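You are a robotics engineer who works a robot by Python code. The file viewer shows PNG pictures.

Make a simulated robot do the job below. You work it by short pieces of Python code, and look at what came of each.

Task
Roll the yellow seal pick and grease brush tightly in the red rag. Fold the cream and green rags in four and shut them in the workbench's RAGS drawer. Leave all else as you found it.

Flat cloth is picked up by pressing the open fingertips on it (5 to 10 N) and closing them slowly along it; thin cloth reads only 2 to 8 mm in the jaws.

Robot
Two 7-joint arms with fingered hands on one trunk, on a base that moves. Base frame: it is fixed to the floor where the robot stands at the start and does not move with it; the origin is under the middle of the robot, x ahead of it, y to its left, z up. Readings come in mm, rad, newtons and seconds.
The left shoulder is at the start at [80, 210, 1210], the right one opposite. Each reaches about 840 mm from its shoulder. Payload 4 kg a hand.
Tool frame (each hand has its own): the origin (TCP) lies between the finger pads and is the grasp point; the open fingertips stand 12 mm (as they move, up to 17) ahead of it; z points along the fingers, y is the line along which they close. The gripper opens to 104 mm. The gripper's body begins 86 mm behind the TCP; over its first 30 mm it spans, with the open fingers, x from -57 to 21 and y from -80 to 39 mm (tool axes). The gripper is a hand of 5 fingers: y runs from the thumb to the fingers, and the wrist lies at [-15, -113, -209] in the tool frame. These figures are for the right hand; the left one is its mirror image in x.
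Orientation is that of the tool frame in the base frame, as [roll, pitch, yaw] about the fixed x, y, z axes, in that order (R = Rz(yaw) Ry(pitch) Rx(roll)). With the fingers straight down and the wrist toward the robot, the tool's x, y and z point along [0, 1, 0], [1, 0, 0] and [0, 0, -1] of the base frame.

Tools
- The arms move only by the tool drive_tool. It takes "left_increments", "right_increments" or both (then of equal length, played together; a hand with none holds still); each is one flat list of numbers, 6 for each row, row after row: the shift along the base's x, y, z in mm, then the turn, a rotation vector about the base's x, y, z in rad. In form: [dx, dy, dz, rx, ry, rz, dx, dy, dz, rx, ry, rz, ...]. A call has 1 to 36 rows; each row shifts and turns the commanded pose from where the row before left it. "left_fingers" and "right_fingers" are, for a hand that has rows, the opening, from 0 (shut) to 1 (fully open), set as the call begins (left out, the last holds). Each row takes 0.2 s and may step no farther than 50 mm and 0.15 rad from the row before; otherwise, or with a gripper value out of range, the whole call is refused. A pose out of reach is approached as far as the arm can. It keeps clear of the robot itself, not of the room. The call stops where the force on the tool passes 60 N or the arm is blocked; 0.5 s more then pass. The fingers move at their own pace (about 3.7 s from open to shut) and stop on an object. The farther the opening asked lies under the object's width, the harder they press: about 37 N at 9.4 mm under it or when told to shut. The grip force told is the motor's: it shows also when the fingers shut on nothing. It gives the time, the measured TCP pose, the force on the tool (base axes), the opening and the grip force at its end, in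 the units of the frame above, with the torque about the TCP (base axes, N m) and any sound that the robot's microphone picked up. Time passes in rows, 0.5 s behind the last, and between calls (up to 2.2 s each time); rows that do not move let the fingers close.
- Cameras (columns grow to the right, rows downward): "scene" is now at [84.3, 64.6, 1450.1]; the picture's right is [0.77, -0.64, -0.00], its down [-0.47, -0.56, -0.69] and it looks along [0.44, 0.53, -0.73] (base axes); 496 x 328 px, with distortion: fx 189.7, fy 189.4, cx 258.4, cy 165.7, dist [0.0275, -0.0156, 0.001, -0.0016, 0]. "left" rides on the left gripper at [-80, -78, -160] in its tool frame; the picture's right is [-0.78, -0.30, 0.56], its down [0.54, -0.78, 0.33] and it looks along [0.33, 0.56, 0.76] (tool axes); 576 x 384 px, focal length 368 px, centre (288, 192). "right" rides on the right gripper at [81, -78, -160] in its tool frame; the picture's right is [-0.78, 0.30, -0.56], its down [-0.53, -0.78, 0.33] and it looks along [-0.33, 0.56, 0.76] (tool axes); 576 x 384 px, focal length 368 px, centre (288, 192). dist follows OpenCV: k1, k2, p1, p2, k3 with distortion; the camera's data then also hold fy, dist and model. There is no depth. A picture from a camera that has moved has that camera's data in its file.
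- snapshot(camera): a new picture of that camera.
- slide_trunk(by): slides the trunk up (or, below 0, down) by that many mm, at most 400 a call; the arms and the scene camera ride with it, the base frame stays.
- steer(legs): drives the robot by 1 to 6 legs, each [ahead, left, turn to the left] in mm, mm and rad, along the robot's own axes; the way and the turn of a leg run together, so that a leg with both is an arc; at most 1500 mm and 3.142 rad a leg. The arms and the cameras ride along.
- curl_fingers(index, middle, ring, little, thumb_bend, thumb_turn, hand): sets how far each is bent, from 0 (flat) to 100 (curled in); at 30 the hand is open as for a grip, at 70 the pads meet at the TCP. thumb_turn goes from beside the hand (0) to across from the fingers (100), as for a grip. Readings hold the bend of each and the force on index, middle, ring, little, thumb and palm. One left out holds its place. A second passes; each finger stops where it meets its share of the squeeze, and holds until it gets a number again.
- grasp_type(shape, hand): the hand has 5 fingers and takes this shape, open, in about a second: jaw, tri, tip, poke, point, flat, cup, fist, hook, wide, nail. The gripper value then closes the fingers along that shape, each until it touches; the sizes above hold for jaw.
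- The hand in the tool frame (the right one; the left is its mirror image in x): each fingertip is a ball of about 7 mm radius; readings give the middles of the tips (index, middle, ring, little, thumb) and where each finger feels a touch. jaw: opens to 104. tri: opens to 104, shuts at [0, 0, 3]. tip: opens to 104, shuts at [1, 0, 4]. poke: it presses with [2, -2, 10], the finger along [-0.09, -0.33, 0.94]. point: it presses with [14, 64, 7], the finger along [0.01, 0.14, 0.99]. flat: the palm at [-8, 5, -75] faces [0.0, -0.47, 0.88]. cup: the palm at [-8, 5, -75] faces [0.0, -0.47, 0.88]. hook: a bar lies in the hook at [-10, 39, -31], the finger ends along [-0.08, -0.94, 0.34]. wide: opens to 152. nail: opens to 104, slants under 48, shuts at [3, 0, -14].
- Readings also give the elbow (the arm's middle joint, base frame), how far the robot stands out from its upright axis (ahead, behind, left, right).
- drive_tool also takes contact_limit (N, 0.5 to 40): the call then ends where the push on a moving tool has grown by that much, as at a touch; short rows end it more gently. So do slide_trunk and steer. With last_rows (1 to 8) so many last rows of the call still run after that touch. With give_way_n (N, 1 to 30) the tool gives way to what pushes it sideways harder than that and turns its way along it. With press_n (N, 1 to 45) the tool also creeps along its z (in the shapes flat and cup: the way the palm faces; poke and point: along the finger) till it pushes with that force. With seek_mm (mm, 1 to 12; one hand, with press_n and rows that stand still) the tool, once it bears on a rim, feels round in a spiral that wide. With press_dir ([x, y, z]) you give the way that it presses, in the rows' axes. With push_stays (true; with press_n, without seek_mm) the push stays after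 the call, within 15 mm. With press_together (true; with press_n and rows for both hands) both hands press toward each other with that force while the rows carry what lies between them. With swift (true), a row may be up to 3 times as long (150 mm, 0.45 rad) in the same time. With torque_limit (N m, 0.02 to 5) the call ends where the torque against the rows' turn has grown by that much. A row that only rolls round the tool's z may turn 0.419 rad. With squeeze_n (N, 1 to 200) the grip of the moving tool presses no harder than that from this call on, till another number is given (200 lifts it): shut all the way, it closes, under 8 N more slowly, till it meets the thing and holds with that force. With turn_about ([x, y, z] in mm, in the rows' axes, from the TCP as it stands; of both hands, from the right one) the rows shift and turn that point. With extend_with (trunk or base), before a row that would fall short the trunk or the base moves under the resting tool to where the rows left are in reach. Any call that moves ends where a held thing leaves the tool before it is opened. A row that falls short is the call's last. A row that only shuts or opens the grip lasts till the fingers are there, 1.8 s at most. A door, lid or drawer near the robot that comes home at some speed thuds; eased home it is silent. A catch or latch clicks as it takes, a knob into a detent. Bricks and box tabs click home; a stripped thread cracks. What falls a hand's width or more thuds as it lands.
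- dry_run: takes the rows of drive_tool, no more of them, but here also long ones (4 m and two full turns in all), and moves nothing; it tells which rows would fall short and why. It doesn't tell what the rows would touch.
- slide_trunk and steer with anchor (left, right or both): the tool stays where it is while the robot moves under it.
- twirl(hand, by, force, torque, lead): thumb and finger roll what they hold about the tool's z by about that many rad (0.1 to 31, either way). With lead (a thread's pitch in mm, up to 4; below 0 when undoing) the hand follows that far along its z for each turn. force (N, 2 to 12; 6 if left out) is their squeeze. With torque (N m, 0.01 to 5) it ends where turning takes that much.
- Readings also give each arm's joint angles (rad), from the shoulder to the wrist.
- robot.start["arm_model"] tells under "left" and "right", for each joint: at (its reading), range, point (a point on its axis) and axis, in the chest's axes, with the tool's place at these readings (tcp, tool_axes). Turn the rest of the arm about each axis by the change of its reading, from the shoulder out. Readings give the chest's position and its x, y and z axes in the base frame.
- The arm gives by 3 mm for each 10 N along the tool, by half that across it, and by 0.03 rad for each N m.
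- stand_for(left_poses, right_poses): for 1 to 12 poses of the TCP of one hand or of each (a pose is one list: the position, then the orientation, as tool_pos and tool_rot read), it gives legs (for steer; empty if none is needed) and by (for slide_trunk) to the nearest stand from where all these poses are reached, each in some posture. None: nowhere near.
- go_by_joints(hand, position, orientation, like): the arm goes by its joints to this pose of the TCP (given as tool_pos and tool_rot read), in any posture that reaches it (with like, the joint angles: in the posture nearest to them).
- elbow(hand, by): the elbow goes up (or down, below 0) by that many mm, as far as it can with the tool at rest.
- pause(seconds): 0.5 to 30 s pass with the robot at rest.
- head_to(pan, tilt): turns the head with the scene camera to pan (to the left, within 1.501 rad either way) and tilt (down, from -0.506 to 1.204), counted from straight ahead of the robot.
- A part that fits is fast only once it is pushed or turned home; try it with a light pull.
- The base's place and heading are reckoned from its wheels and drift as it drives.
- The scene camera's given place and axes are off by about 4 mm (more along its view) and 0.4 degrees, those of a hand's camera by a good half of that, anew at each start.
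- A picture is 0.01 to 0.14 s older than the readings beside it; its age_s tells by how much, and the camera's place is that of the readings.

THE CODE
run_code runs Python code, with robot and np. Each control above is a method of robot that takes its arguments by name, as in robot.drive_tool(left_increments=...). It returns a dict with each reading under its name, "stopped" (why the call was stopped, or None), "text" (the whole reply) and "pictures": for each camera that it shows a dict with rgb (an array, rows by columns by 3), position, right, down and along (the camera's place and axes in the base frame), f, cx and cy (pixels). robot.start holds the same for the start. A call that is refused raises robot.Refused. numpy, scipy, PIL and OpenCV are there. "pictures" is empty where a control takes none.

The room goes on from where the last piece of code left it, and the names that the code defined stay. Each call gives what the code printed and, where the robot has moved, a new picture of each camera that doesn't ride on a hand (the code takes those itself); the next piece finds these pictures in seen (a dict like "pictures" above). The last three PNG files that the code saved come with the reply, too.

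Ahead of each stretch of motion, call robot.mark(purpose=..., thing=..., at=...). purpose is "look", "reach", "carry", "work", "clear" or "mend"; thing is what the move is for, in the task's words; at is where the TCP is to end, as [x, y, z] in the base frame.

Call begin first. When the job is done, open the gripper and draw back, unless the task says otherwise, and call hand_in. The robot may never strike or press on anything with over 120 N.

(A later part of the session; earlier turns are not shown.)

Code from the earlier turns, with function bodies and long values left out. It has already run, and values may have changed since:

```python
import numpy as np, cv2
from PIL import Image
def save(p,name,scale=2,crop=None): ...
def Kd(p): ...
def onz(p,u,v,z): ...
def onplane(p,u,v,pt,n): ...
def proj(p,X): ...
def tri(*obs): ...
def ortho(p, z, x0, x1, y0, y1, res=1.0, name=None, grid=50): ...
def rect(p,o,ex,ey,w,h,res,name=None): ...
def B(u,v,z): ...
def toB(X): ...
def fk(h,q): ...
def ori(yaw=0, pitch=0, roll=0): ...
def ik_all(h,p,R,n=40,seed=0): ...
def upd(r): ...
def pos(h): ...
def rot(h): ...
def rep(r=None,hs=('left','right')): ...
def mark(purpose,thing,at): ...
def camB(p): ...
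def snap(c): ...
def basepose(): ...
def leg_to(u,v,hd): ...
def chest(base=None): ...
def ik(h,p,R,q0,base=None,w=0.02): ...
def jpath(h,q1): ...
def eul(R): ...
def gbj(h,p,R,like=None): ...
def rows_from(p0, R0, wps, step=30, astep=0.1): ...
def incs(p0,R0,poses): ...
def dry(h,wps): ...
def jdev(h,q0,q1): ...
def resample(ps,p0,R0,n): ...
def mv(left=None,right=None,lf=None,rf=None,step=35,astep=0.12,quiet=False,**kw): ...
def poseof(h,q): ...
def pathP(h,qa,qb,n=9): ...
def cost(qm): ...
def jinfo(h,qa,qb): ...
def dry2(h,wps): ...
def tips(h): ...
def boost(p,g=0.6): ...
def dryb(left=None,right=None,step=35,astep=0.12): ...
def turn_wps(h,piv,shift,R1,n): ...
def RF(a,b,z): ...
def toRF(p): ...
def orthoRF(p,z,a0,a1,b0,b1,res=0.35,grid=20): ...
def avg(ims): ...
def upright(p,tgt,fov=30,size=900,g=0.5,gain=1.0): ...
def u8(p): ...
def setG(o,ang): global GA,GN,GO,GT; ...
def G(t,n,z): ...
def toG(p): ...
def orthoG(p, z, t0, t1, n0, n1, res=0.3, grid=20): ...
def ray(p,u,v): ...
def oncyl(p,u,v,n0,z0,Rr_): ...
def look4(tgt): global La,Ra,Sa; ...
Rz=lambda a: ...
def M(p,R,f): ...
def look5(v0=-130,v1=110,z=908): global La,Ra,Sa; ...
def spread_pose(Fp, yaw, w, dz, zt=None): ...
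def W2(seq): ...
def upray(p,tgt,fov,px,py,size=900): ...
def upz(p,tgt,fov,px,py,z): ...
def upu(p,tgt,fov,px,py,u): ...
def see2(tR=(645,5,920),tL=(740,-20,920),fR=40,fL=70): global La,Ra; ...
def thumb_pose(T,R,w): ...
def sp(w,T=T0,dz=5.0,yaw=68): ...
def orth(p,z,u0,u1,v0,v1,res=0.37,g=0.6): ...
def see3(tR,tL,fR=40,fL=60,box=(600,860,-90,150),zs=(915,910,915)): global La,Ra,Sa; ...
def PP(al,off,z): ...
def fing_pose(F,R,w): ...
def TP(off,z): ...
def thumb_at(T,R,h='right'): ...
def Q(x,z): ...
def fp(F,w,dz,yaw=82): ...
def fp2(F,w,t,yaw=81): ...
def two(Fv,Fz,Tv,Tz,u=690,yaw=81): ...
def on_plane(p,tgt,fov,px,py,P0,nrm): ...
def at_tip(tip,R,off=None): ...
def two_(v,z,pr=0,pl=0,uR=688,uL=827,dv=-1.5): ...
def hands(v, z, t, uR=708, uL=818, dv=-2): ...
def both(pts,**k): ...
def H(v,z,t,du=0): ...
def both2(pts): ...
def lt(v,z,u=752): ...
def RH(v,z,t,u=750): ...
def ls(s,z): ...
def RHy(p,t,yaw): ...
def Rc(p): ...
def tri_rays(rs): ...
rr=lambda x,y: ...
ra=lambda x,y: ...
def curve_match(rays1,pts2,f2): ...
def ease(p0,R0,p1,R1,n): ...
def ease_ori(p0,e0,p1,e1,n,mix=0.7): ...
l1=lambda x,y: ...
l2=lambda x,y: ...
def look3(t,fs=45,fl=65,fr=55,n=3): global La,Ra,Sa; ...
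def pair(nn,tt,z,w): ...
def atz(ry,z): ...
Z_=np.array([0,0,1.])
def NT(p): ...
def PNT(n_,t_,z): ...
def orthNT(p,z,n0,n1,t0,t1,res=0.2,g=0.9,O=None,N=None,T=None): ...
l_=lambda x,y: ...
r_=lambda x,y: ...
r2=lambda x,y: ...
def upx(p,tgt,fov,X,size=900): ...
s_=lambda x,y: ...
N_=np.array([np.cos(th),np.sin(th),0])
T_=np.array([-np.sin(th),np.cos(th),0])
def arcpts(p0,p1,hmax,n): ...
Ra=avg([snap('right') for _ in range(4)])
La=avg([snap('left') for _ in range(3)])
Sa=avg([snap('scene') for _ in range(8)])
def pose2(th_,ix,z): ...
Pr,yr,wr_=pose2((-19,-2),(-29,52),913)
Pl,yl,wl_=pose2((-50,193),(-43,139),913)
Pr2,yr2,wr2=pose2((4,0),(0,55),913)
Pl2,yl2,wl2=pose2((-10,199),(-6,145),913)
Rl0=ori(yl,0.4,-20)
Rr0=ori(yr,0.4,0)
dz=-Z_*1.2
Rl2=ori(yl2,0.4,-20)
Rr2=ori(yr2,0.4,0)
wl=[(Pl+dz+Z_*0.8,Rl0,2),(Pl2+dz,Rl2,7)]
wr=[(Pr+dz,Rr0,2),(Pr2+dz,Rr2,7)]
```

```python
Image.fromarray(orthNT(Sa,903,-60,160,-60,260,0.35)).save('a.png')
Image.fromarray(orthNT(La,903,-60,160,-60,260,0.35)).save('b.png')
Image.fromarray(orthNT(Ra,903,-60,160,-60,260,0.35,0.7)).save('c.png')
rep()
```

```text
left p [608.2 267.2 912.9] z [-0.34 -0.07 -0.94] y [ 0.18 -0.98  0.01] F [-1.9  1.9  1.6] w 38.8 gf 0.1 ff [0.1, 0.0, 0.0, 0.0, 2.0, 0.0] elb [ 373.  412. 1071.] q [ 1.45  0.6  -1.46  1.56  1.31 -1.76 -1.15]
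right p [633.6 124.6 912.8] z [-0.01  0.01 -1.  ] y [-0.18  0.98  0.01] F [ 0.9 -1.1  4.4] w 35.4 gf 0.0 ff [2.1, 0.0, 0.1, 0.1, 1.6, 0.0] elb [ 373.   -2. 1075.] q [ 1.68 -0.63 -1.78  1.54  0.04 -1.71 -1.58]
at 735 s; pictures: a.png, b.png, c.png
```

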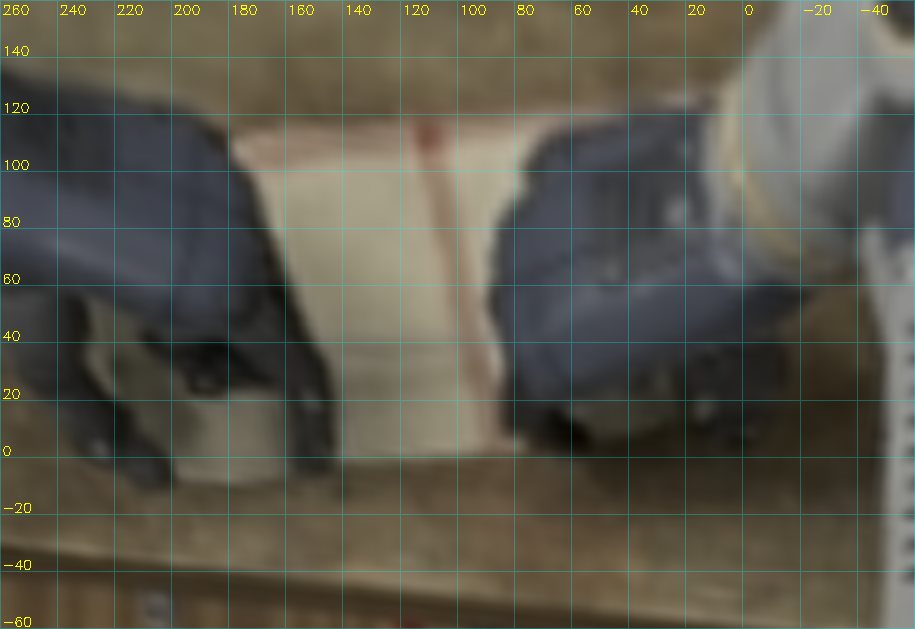

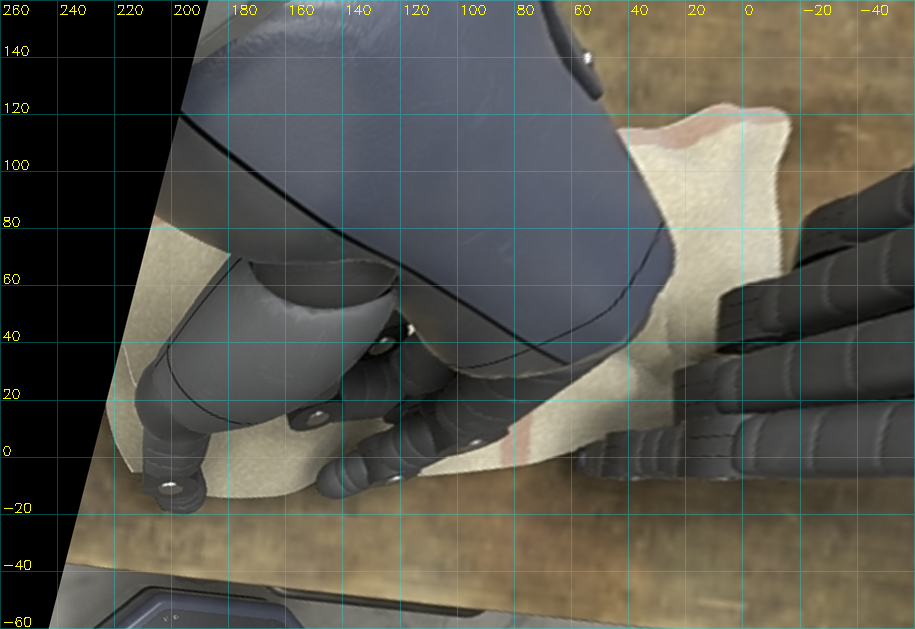

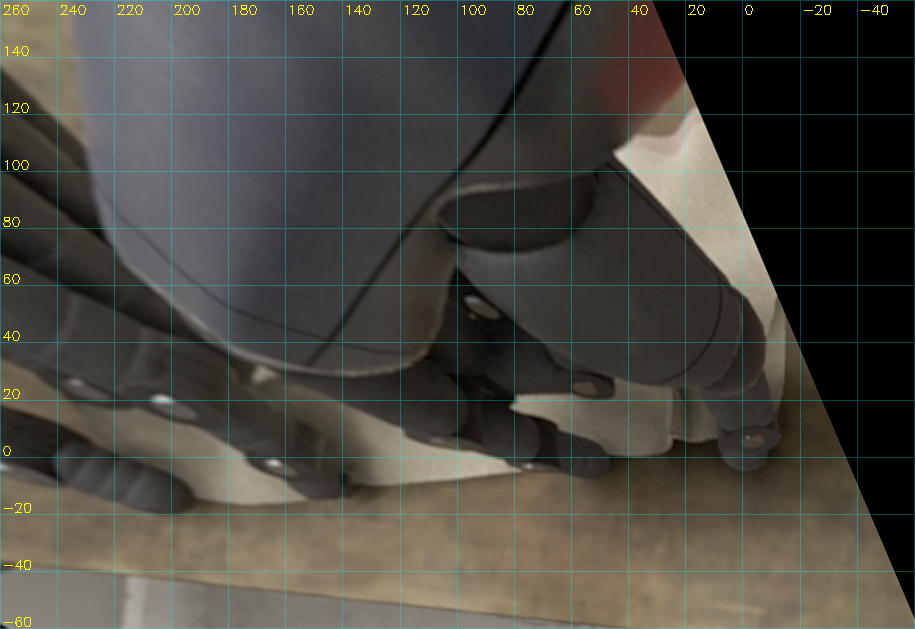

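```python
mark('reach','cream rag',PNT(15,18,914))
pl0=pos('left'); pr0=pos('right')
wl=[(pl0+Z_*10-N_*2,ori(yl2,0.4,-20),1),(pl0+Z_*32+N_*10-T_*5,ori(-81,0.5,-14),2),(PNT(60,150,975),ori(-84,0.6,0),4)]
wr=[(pr0+Z_*10-N_*2,ori(yr2,0.4,0),1),(pr0+Z_*32-N_*1-T_*8,ori(98,0.5,0),2),(PNT(10,-5,970),ori(96,0.6,0),4)]
dryb(left=wl,right=wr)
r=mv(left=wl,right=wr)
upd(robot.grasp_type(shape='tri',hand='left')); upd(robot.grasp_type(shape='tri',hand='right'))
look3(PNT(50,100,902),fs=40,fl=65,fr=65)
Image.fromarray(orthNT(Sa,903,-60,160,-60,260,0.35)).save('a.png')
Image.fromarray(orthNT(La,903,-60,160,-60,260,0.35)).save('b.png')
Image.fromarray(orthNT(Ra,903,-60,160,-60,260,0.35,0.7)).save('c.png')
```

```text
7 ['every row is in reach']
left p [679.8 253.  974.2] z [ 0.01 -0.01 -1.  ] y [ 0.1  -1.    0.01] F [-0.2  2.   0.6] w 39.2 gf 0.1 ff [0.0, 0.0, 0.0, 0.1, 0.1, 0.0] elb [ 402.  428. 1085.] q [ 1.31  0.68 -1.32  1.74  1.31 -1.63 -1.19]
right p [645.7  92.7 969.5] z [ 0.    0.01 -1.  ] y [-0.1   0.99  0.01] F [-0.1  0.   0.8] w 41.2 gf 0.0 ff [0.0, 0.1, 0.0, 0.0, 0.1, 0.0] elb [ 385.    9. 1085.] q [ 1.74 -0.68 -1.81  1.72 -0.   -1.88 -1.54]
  > left joints allow a turn about the tool's z of: [2.618, -0.873]
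  > right joints allow a turn about the tool's z of: [0.873, -0.349]
at 739 s; pictures: scene, a.png, b.png, c.png
```

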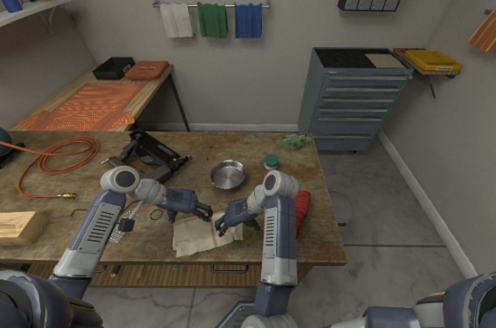

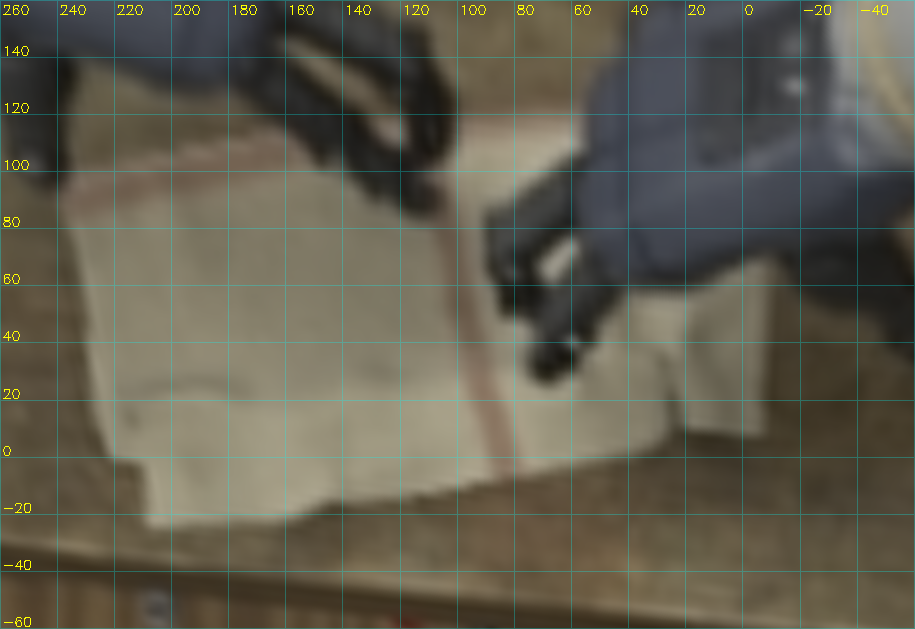

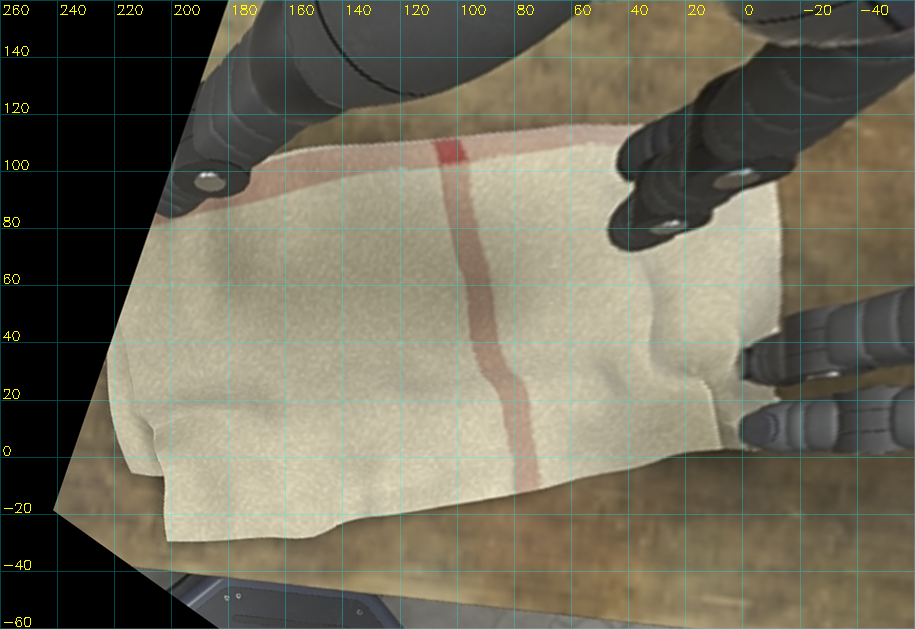

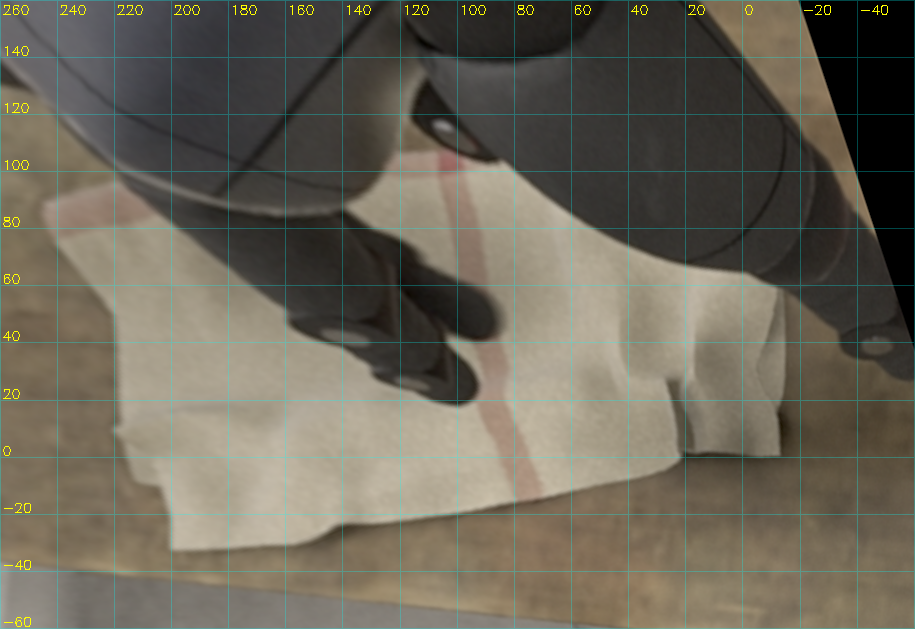

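```python
PR=PNT(18,20,914); PL=PNT(106,19,914)
RR=ori(96,0.6); RL=ori(-84,0.6)
mark('reach','cream rag',PR)
wl=[(PNT(100,100,966),RL,3),(PNT(106,35,945),RL,3),(PL+Z_*14,RL,2),(PL+Z_*7,RL,2)]
wr=[(PNT(14,0,960),RR,3),(PNT(18,15,942),RR,3),(PR+Z_*14,RR,2),(PR+Z_*7,RR,2)]
dryb(left=wl,right=wr)
r=mv(left=wl,right=wr,lf=0.33,rf=0.33)
print([NT(t).round(1) for t in tips('left')[[0,1,4]]],[NT(t).round(1) for t in tips('right')[[0,1,4]]])
look3(PNT(60,20,905),fs=35,fl=50,fr=50)
```

```text
10 ['every row is in reach']
left p [738.5 126.7 921.4] z [-0.   -0.01 -1.  ] y [ 0.11 -0.99  0.01] F [-3.4  1.7  0.2] w 33.2 gf 0.1 ff [0.1, 0.0, 0.1, 0.0, 0.1, 0.1] elb [ 482.  390. 1081.] q [ 0.82  0.66 -1.29  1.5   1.19 -1.32 -1.02]
right p [651.1 118.9 920.9] z [ 0.    0.01 -1.  ] y [-0.1   0.99  0.01] F [ 0.2 -0.5  2. ] w 33.6 gf 0.0 ff [0.1, 0.0, 0.1, 0.0, 0.0, 0.0] elb [ 378.    4. 1079.] q [ 1.71 -0.65 -1.78  1.56  0.03 -1.7  -1.55]
  > left joints allow a turn about the tool's z of: [2.443, -1.745]
  > right joints allow a turn about the tool's z of: [0.873, -0.349]
[array([ 97.6,  -5.7, 918.1]), array([115.3,  -5.3, 917.6]), array([106.2,  43.8, 918. ])] [array([  9.4,  44.2, 916.9]), array([ 27.2,  44.2, 918. ]), array([ 18.4,  -5.4, 917.8])]
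at 742 s; pictures: scene, a.png, b.png, c.png
```

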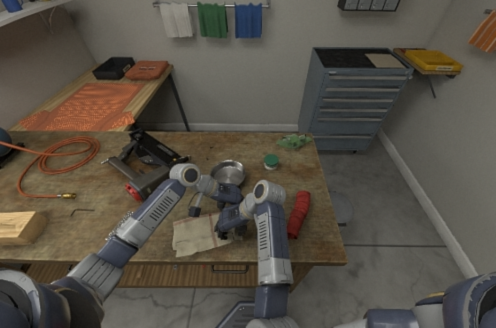

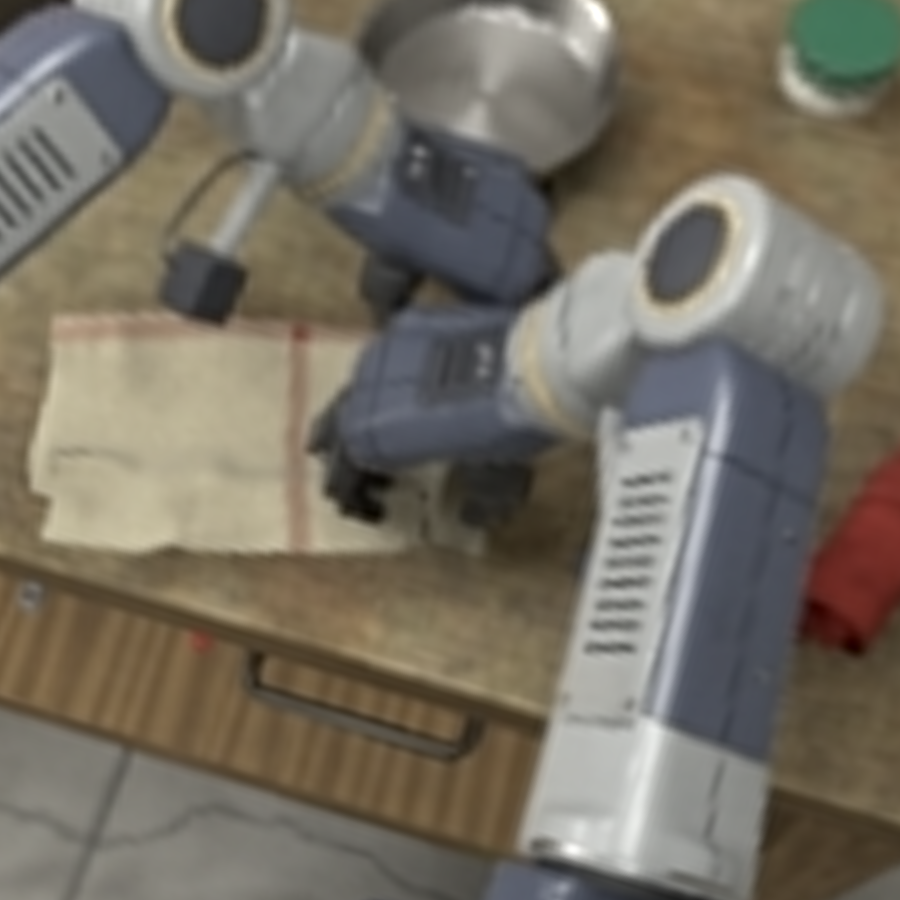

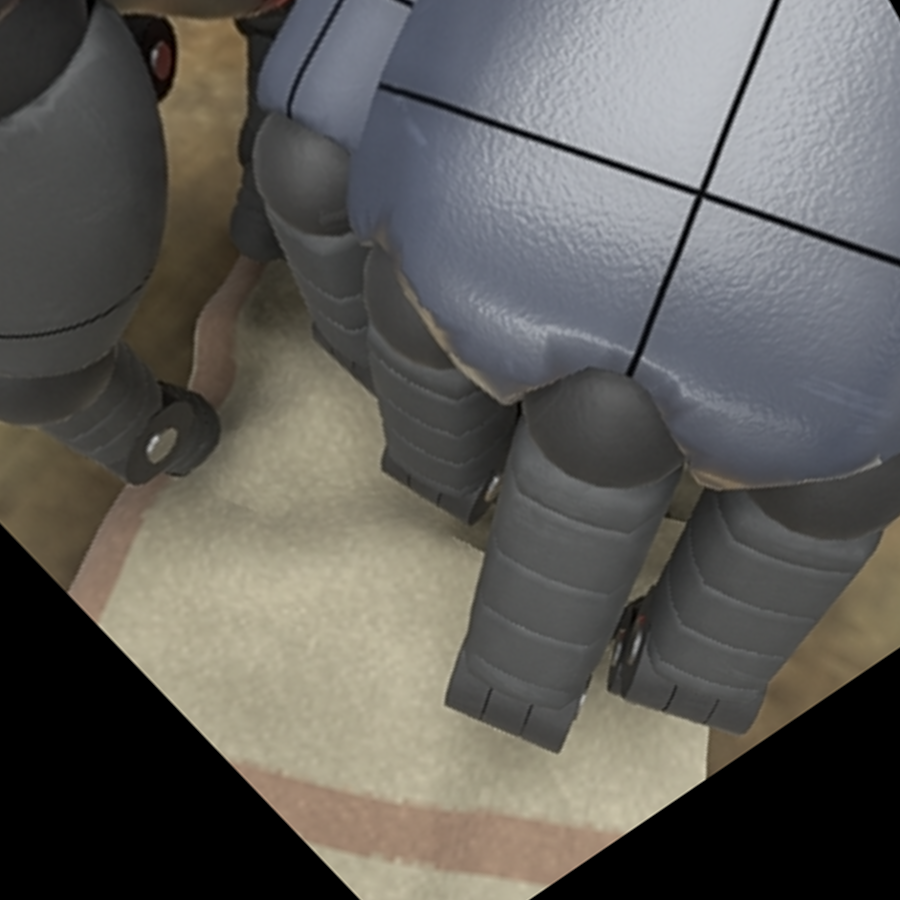

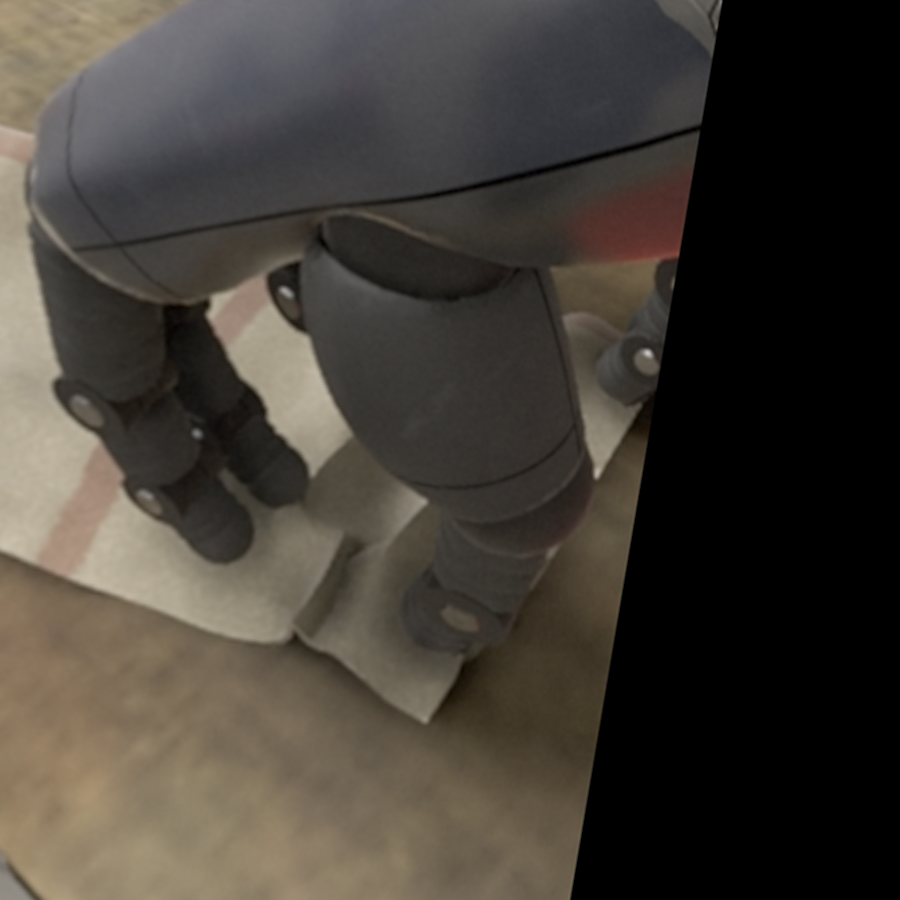

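```python
mark('work','cream rag',PR+T_*17)
r=mv(left=[(PL,RL,2),(PL,RL,2)],right=[(PR,RR,2),(PR,RR,2)],press_n=8,press_dir=[0,0,-1],quiet=True)
rep(r)
pl0=pos('left'); pr0=pos('right')
r=mv(left=[(pl0+T_*16,RL,7),(pl0+T_*16,RL,3)],right=[(pr0+T_*16,RR,7),(pr0+T_*16,RR,3)],lf=0,rf=0,press_n=8,press_dir=[0,0,-1],squeeze_n=15)
print([NT(t).round(1) for t in tips('left')[[0,1,4]]],[NT(t).round(1) for t in tips('right')[[0,1,4]]])
look3(PNT(60,50,905),fs=35,fl=50,fr=50)
```

```text
left p [738.6 126.1 913.3] z [ 0.   -0.02 -1.  ] y [ 0.11 -0.99  0.02] F [-1.6  1.4 10. ] w 35.6 gf 0.1 ff [0.1, 0.1, 0.1, 0.1, 0.0, 0.0] elb [ 480.  387. 1078.] q [ 0.82  0.65 -1.3   1.48  1.18 -1.3  -1.05]
right p [650.2 119.  913.6] z [ 0.    0.01 -1.  ] y [-0.11  0.99  0.01] F [-0.8 -0.9  6.9] w 34.8 gf 0.1 ff [0.1, 0.0, 0.1, 0.1, 0.0, 0.1] elb [ 380.    2. 1078.] q [ 1.71 -0.64 -1.78  1.53  0.03 -1.68 -1.56]
left p [736.  141.3 914.3] z [ 0.   -0.01 -1.  ] y [ 0.1  -0.99  0.01] F [-1.2  0.5  5.6] w 0.0 gf 15.3 ff [0.0, 0.0, 0.0, 0.0, 0.0, 0.0] elb [ 473.  392. 1079.] q [ 0.87  0.65 -1.3   1.49  1.19 -1.34 -1.08]
right p [648.9 133.6 914.2] z [-0.    0.01 -1.  ] y [-0.1   0.99  0.01] F [ 0.2 -1.5  8.3] w 0.0 gf 14.8 ff [0.1, 0.0, 0.0, 0.1, 0.0, 0.0] elb [ 377.    6. 1082.] q [ 1.7  -0.66 -1.79  1.51  0.01 -1.65 -1.53]
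  > left joints allow a turn about the tool's z of: [2.443, -1.745]
  > right joints allow a turn about the tool's z of: [0.873, -0.349]
[array([ 94.3,  28.7, 909.7]), array([114.3,  27.1, 910.2]), array([103.8,  44.3, 910.5])] [array([  8. ,  32.9, 910.8]), array([ 24.8,  38.1, 909.9]), array([ 19.9,  20.9, 910.2])]
at 746 s; pictures: scene, a.png, b.png, c.png
```

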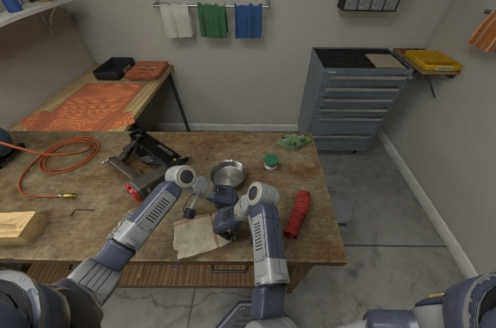

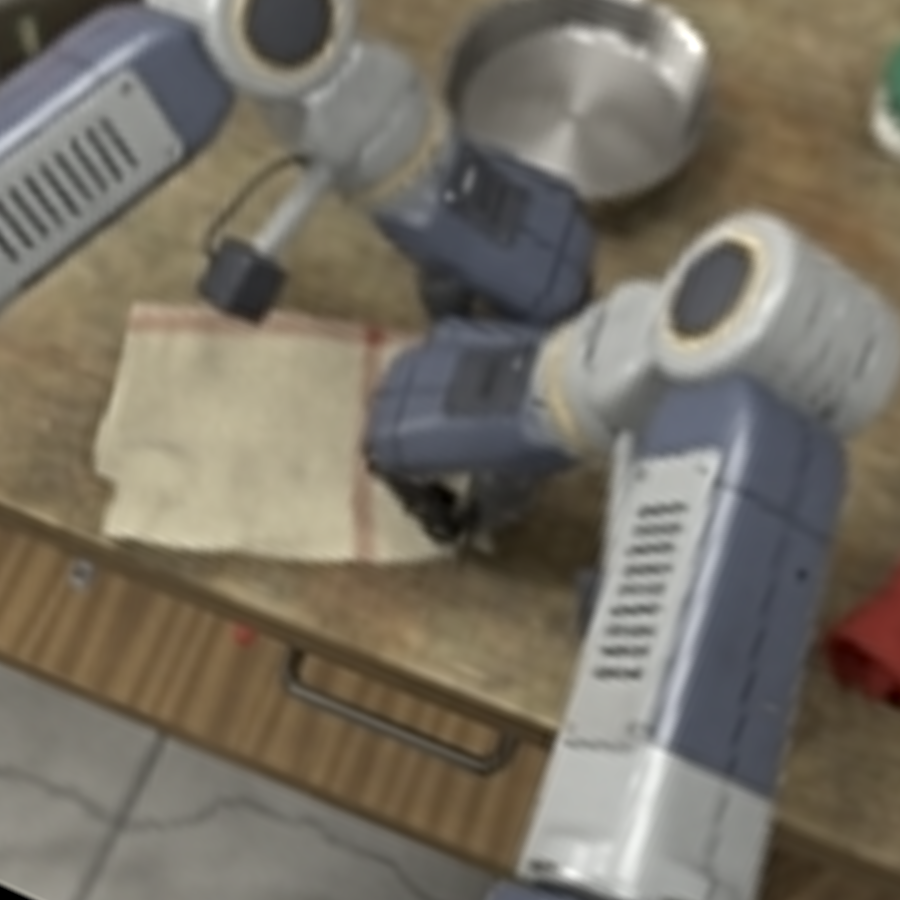

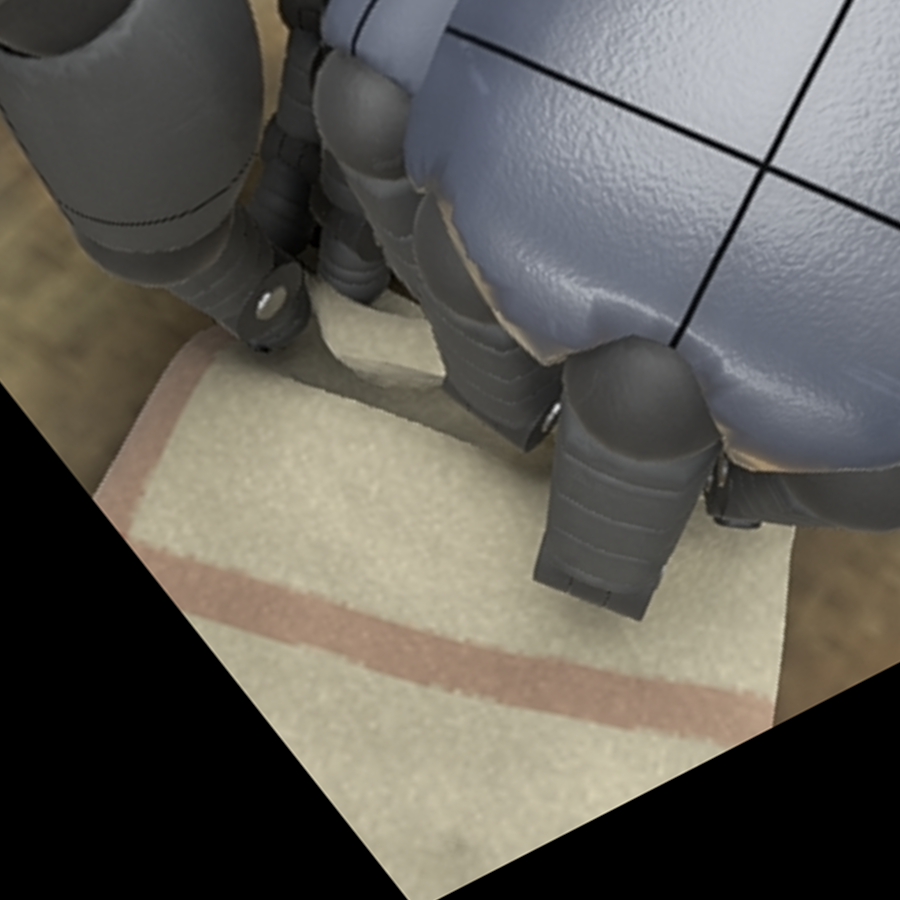

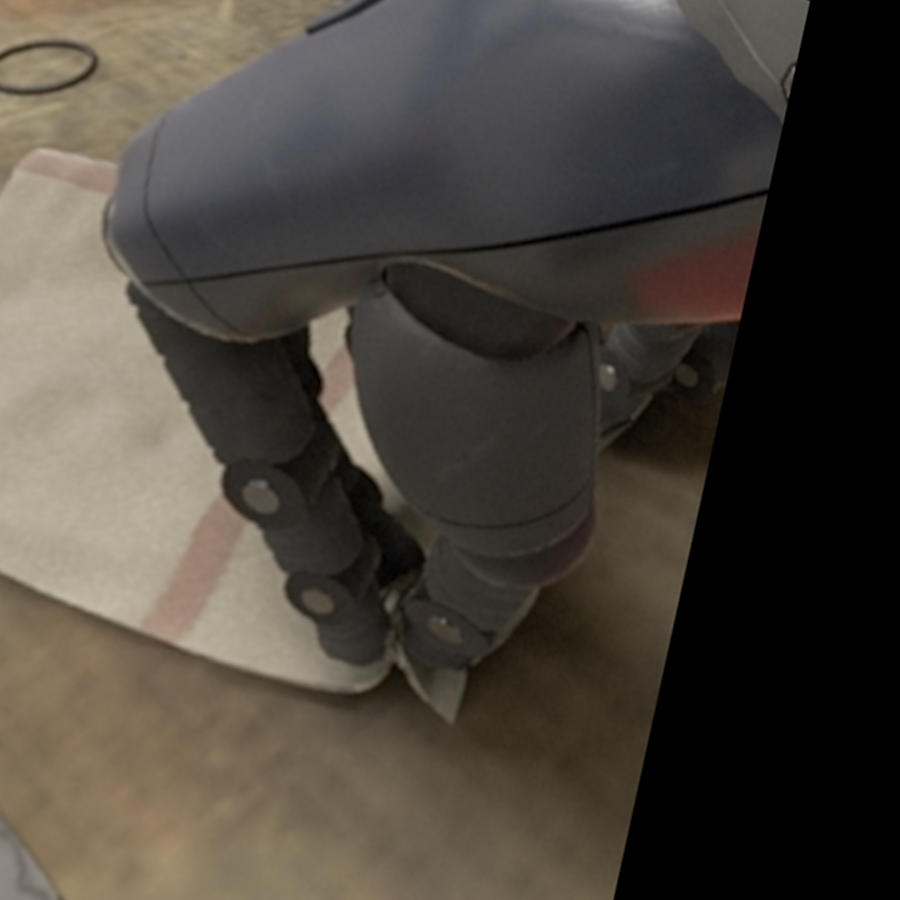

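```python
Image.fromarray(orthNT(Sa,903,-60,160,-60,260,0.35)).save('a.png')
Image.fromarray(orthNT(La,903,-60,160,-60,260,0.35)).save('b.png')
Image.fromarray(orthNT(Ra,903,-60,160,-60,260,0.35,0.7)).save('c.png')
```

```text
at 746 s; pictures: a.png, b.png, c.png
```

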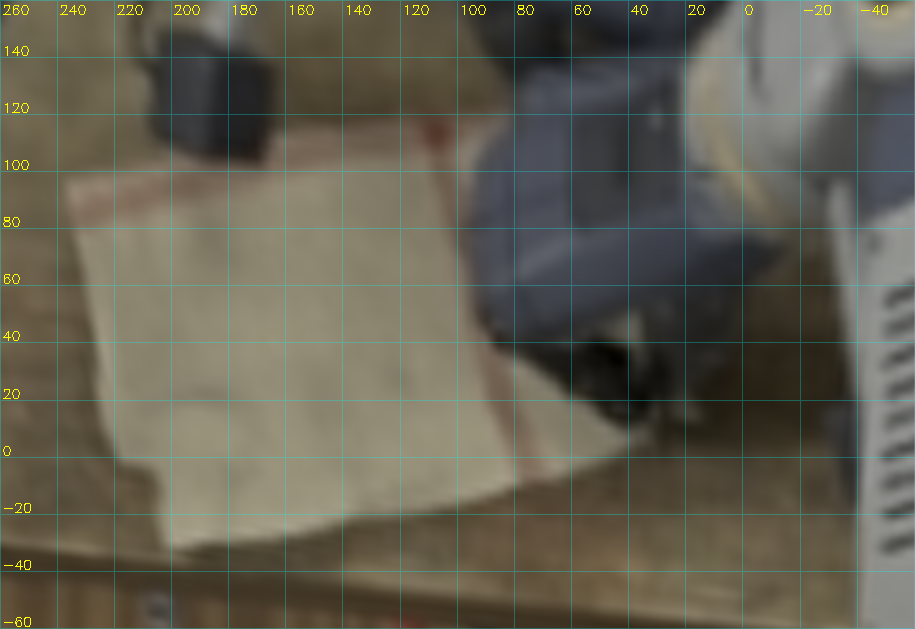

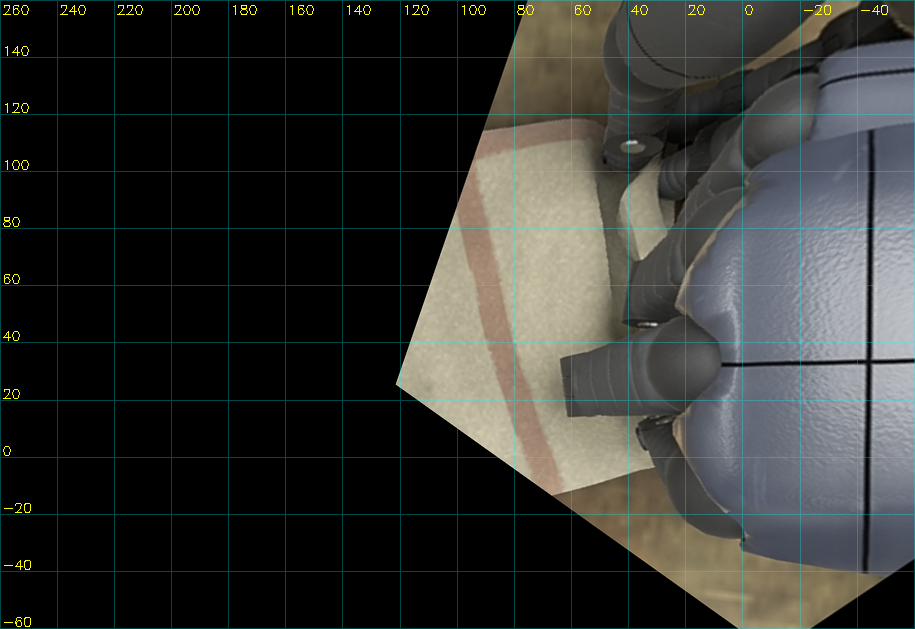

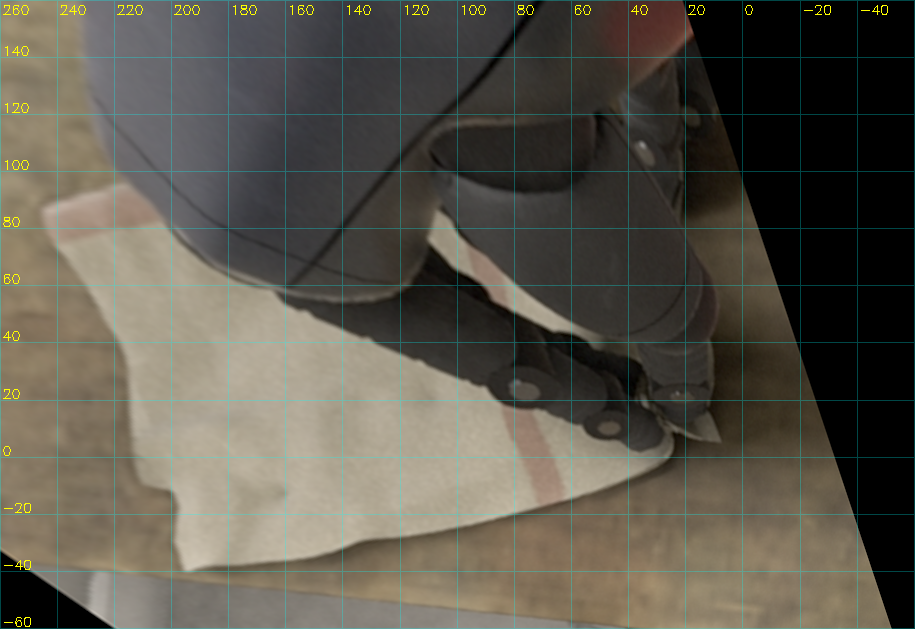

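```python
pl0=pos('left'); pr0=pos('right')
PR1=PNT(2,147,930); PL1=PNT(89,167,930)
n=12
ar=arcpts(pr0,PR1,80,n); al=arcpts(pl0,PL1,86,n)
wr=[(p,ori(96+12*(k+1)/n,0.6),1) for k,p in enumerate(ar)]
wl=[(p,ori(-84+12*(k+1)/n,0.6),1) for k,p in enumerate(al)]
print([NT(p).round() for p in ar]); print([round(np.linalg.norm(a-b)) for a,b in zip(ar,al)])
dryb(left=wl,right=wr)
```

```text
[array([ 17.,  42., 928.]), array([ 16.,  50., 940.]), array([ 14.,  60., 950.]), array([ 13.,  71., 958.]), array([ 11.,  82., 963.]), array([  9.,  94., 966.]), array([  8., 105., 967.]), array([  6., 116., 964.]), array([  5., 126., 959.]), array([  4., 135., 952.]), array([  3., 142., 942.]), array([  2., 147., 930.])]
[87, 87, 87, 87, 88, 88, 88, 88, 89, 89, 89, 89]
12 ['every row is in reach']
at 746 s; pictures: scene
```

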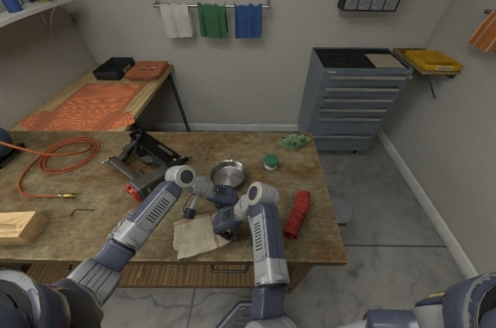

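```python
mark('work','cream rag',PR1)
r=mv(left=wl,right=wr)
look3(PNT(45,150,905),fs=35,fl=60,fr=60)
```

```text
left p [706.2 273.6 927.5] z [-0.   -0.01 -1.  ] y [ 0.31 -0.95  0.01] F [-2.5  0.2  1.2] w 0.0 gf 14.8 ff [0.0, 0.0, 0.1, 0.0, 0.0, 0.0] elb [ 392.  406. 1068.] q [ 1.34  0.58 -1.3   1.61  1.18 -1.51 -1.19]
right p [621.7 244.4 927.5] z [-0.01  0.01 -1.  ] y [-0.31  0.95  0.01] F [1.2 0.6 4. ] w 0.0 gf 14.9 ff [0.1, 0.1, 0.0, 0.0, 0.1, 0.0] elb [ 388.   42. 1114.] q [ 1.72 -0.83 -1.96  1.22 -0.1  -1.56 -1.51]
  > left joints allow a turn about the tool's z of: [2.443, -1.047]
  > right joints allow a turn about the tool's z of: [0.873, -0.349]
at 749 s; pictures: scene, a.png, b.png, c.png
```

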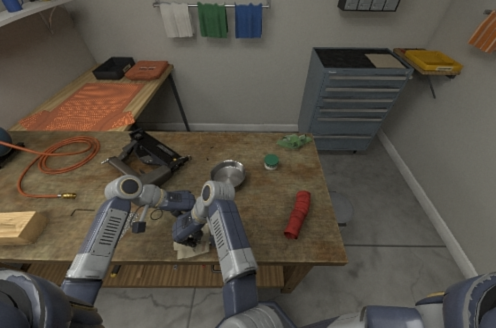

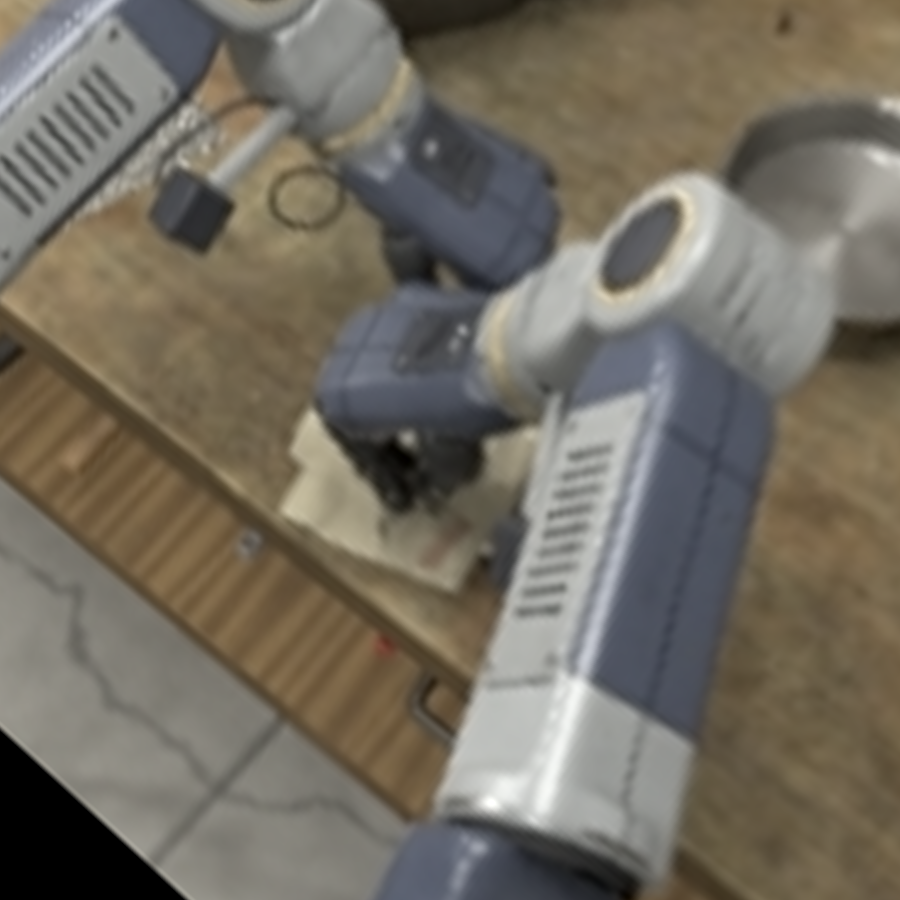

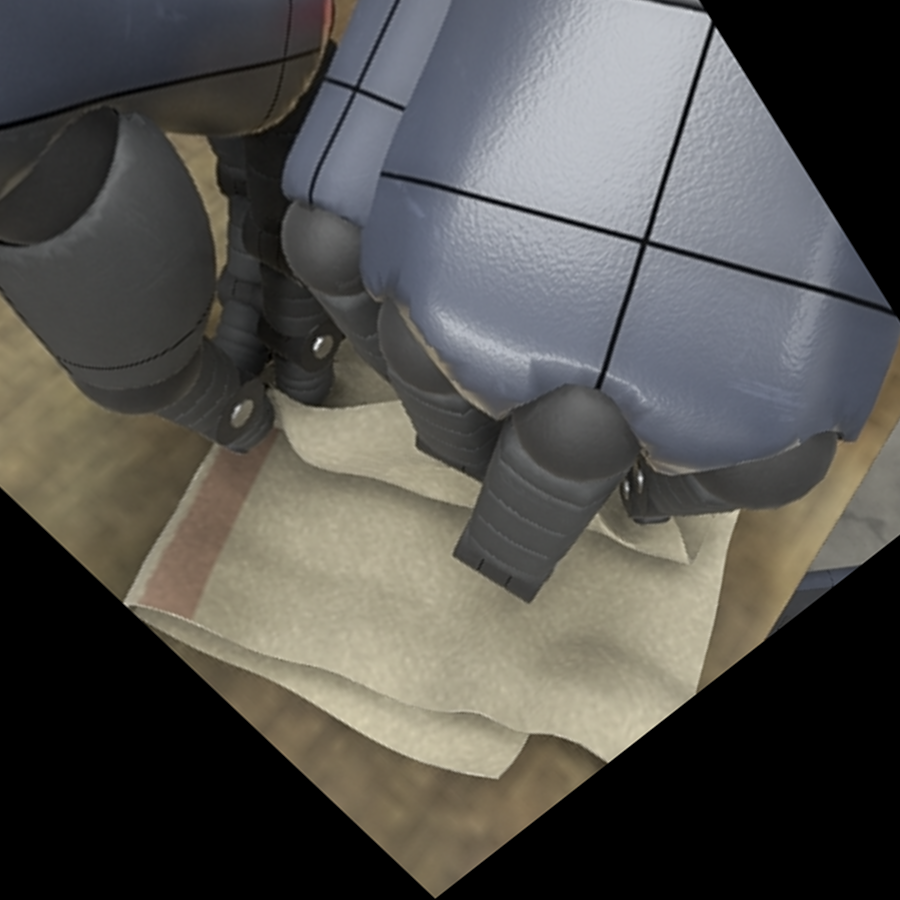

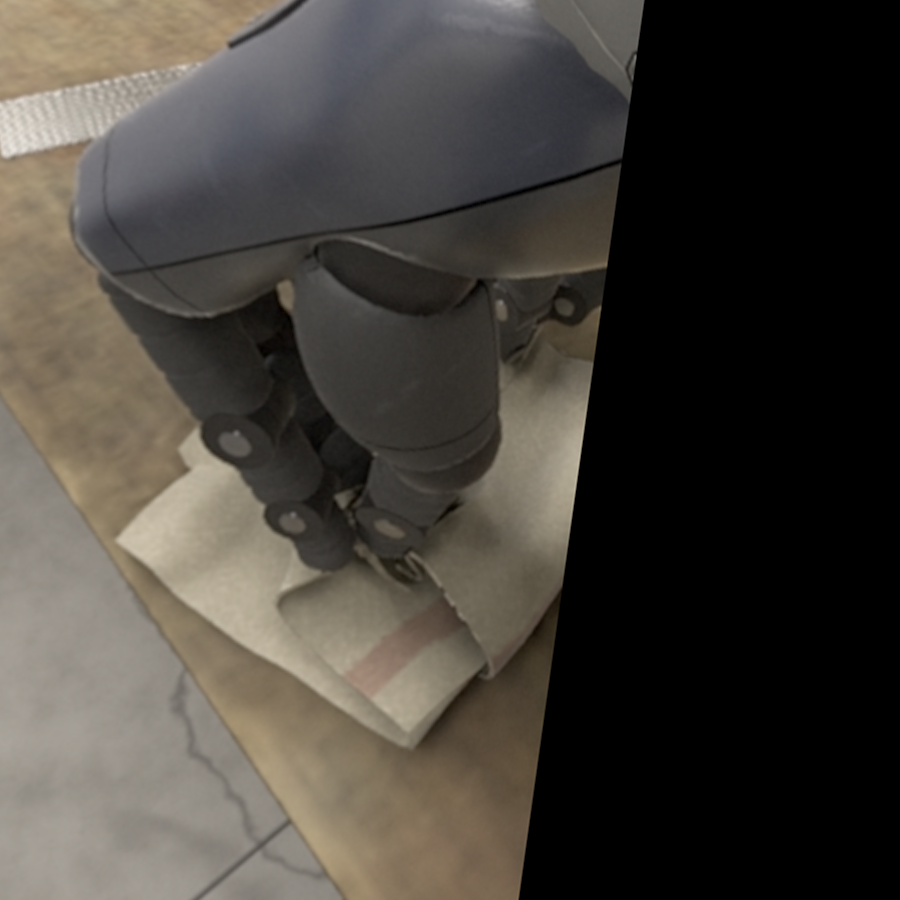

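```python
mark('clear','cream rag',pos('right')+Z_*4)
pl0=pos('left'); pr0=pos('right'); RL=rot('left'); RR=rot('right')
T2=np.array([-np.sin(np.radians(18)),np.cos(np.radians(18)),0]); N2=np.array([T2[1],-T2[0],0])
r=mv(left=[(pl0+T2*6+Z_*4,RL,4),(pl0+T2*6+Z_*6,RL,6)],right=[(pr0+T2*6+Z_*4,RR,4),(pr0+T2*6+Z_*6,RR,6)],lf=0.7,rf=0.7)
print([NT(t).round(1) for t in tips('left')[[0,1,4]]],[NT(t).round(1) for t in tips('right')[[0,1,4]]])
look3(PNT(45,150,905),fs=35,fl=60,fr=60)
```

```text
left p [704.7 279.4 933.1] z [-0.   -0.01 -1.  ] y [ 0.31 -0.95  0.01] F [-1.1  1.8 -1.9] w 71.4 gf 0.2 ff [0.0, 0.1, 0.0, 0.0, 0.0, 0.0] elb [ 391.  408. 1070.] q [ 1.34  0.6  -1.29  1.61  1.2  -1.53 -1.19]
right p [619.2 249.8 932.2] z [-0.01  0.01 -1.  ] y [-0.31  0.95  0.01] F [ 1.4 -0.1  2.1] w 71.6 gf 0.0 ff [0.0, 0.1, 0.0, 0.0, 0.0, 0.0] elb [ 386.   44. 1116.] q [ 1.71 -0.84 -1.96  1.22 -0.11 -1.56 -1.5 ]
  > left joints allow a turn about the tool's z of: [2.443, -0.698]
  > right joints allow a turn about the tool's z of: [0.873, -0.349]
[array([ 87.8, 130.3, 929.5]), array([105.8, 134.1, 929.3]), array([ 78.9, 217.5, 929.8])] [array([-17.7, 193.8, 928.5]), array([ -1.3, 197.8, 928.3]), array([  9.8, 110. , 928.4])]
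at 751 s; pictures: scene, a.png, b.png, c.png
```

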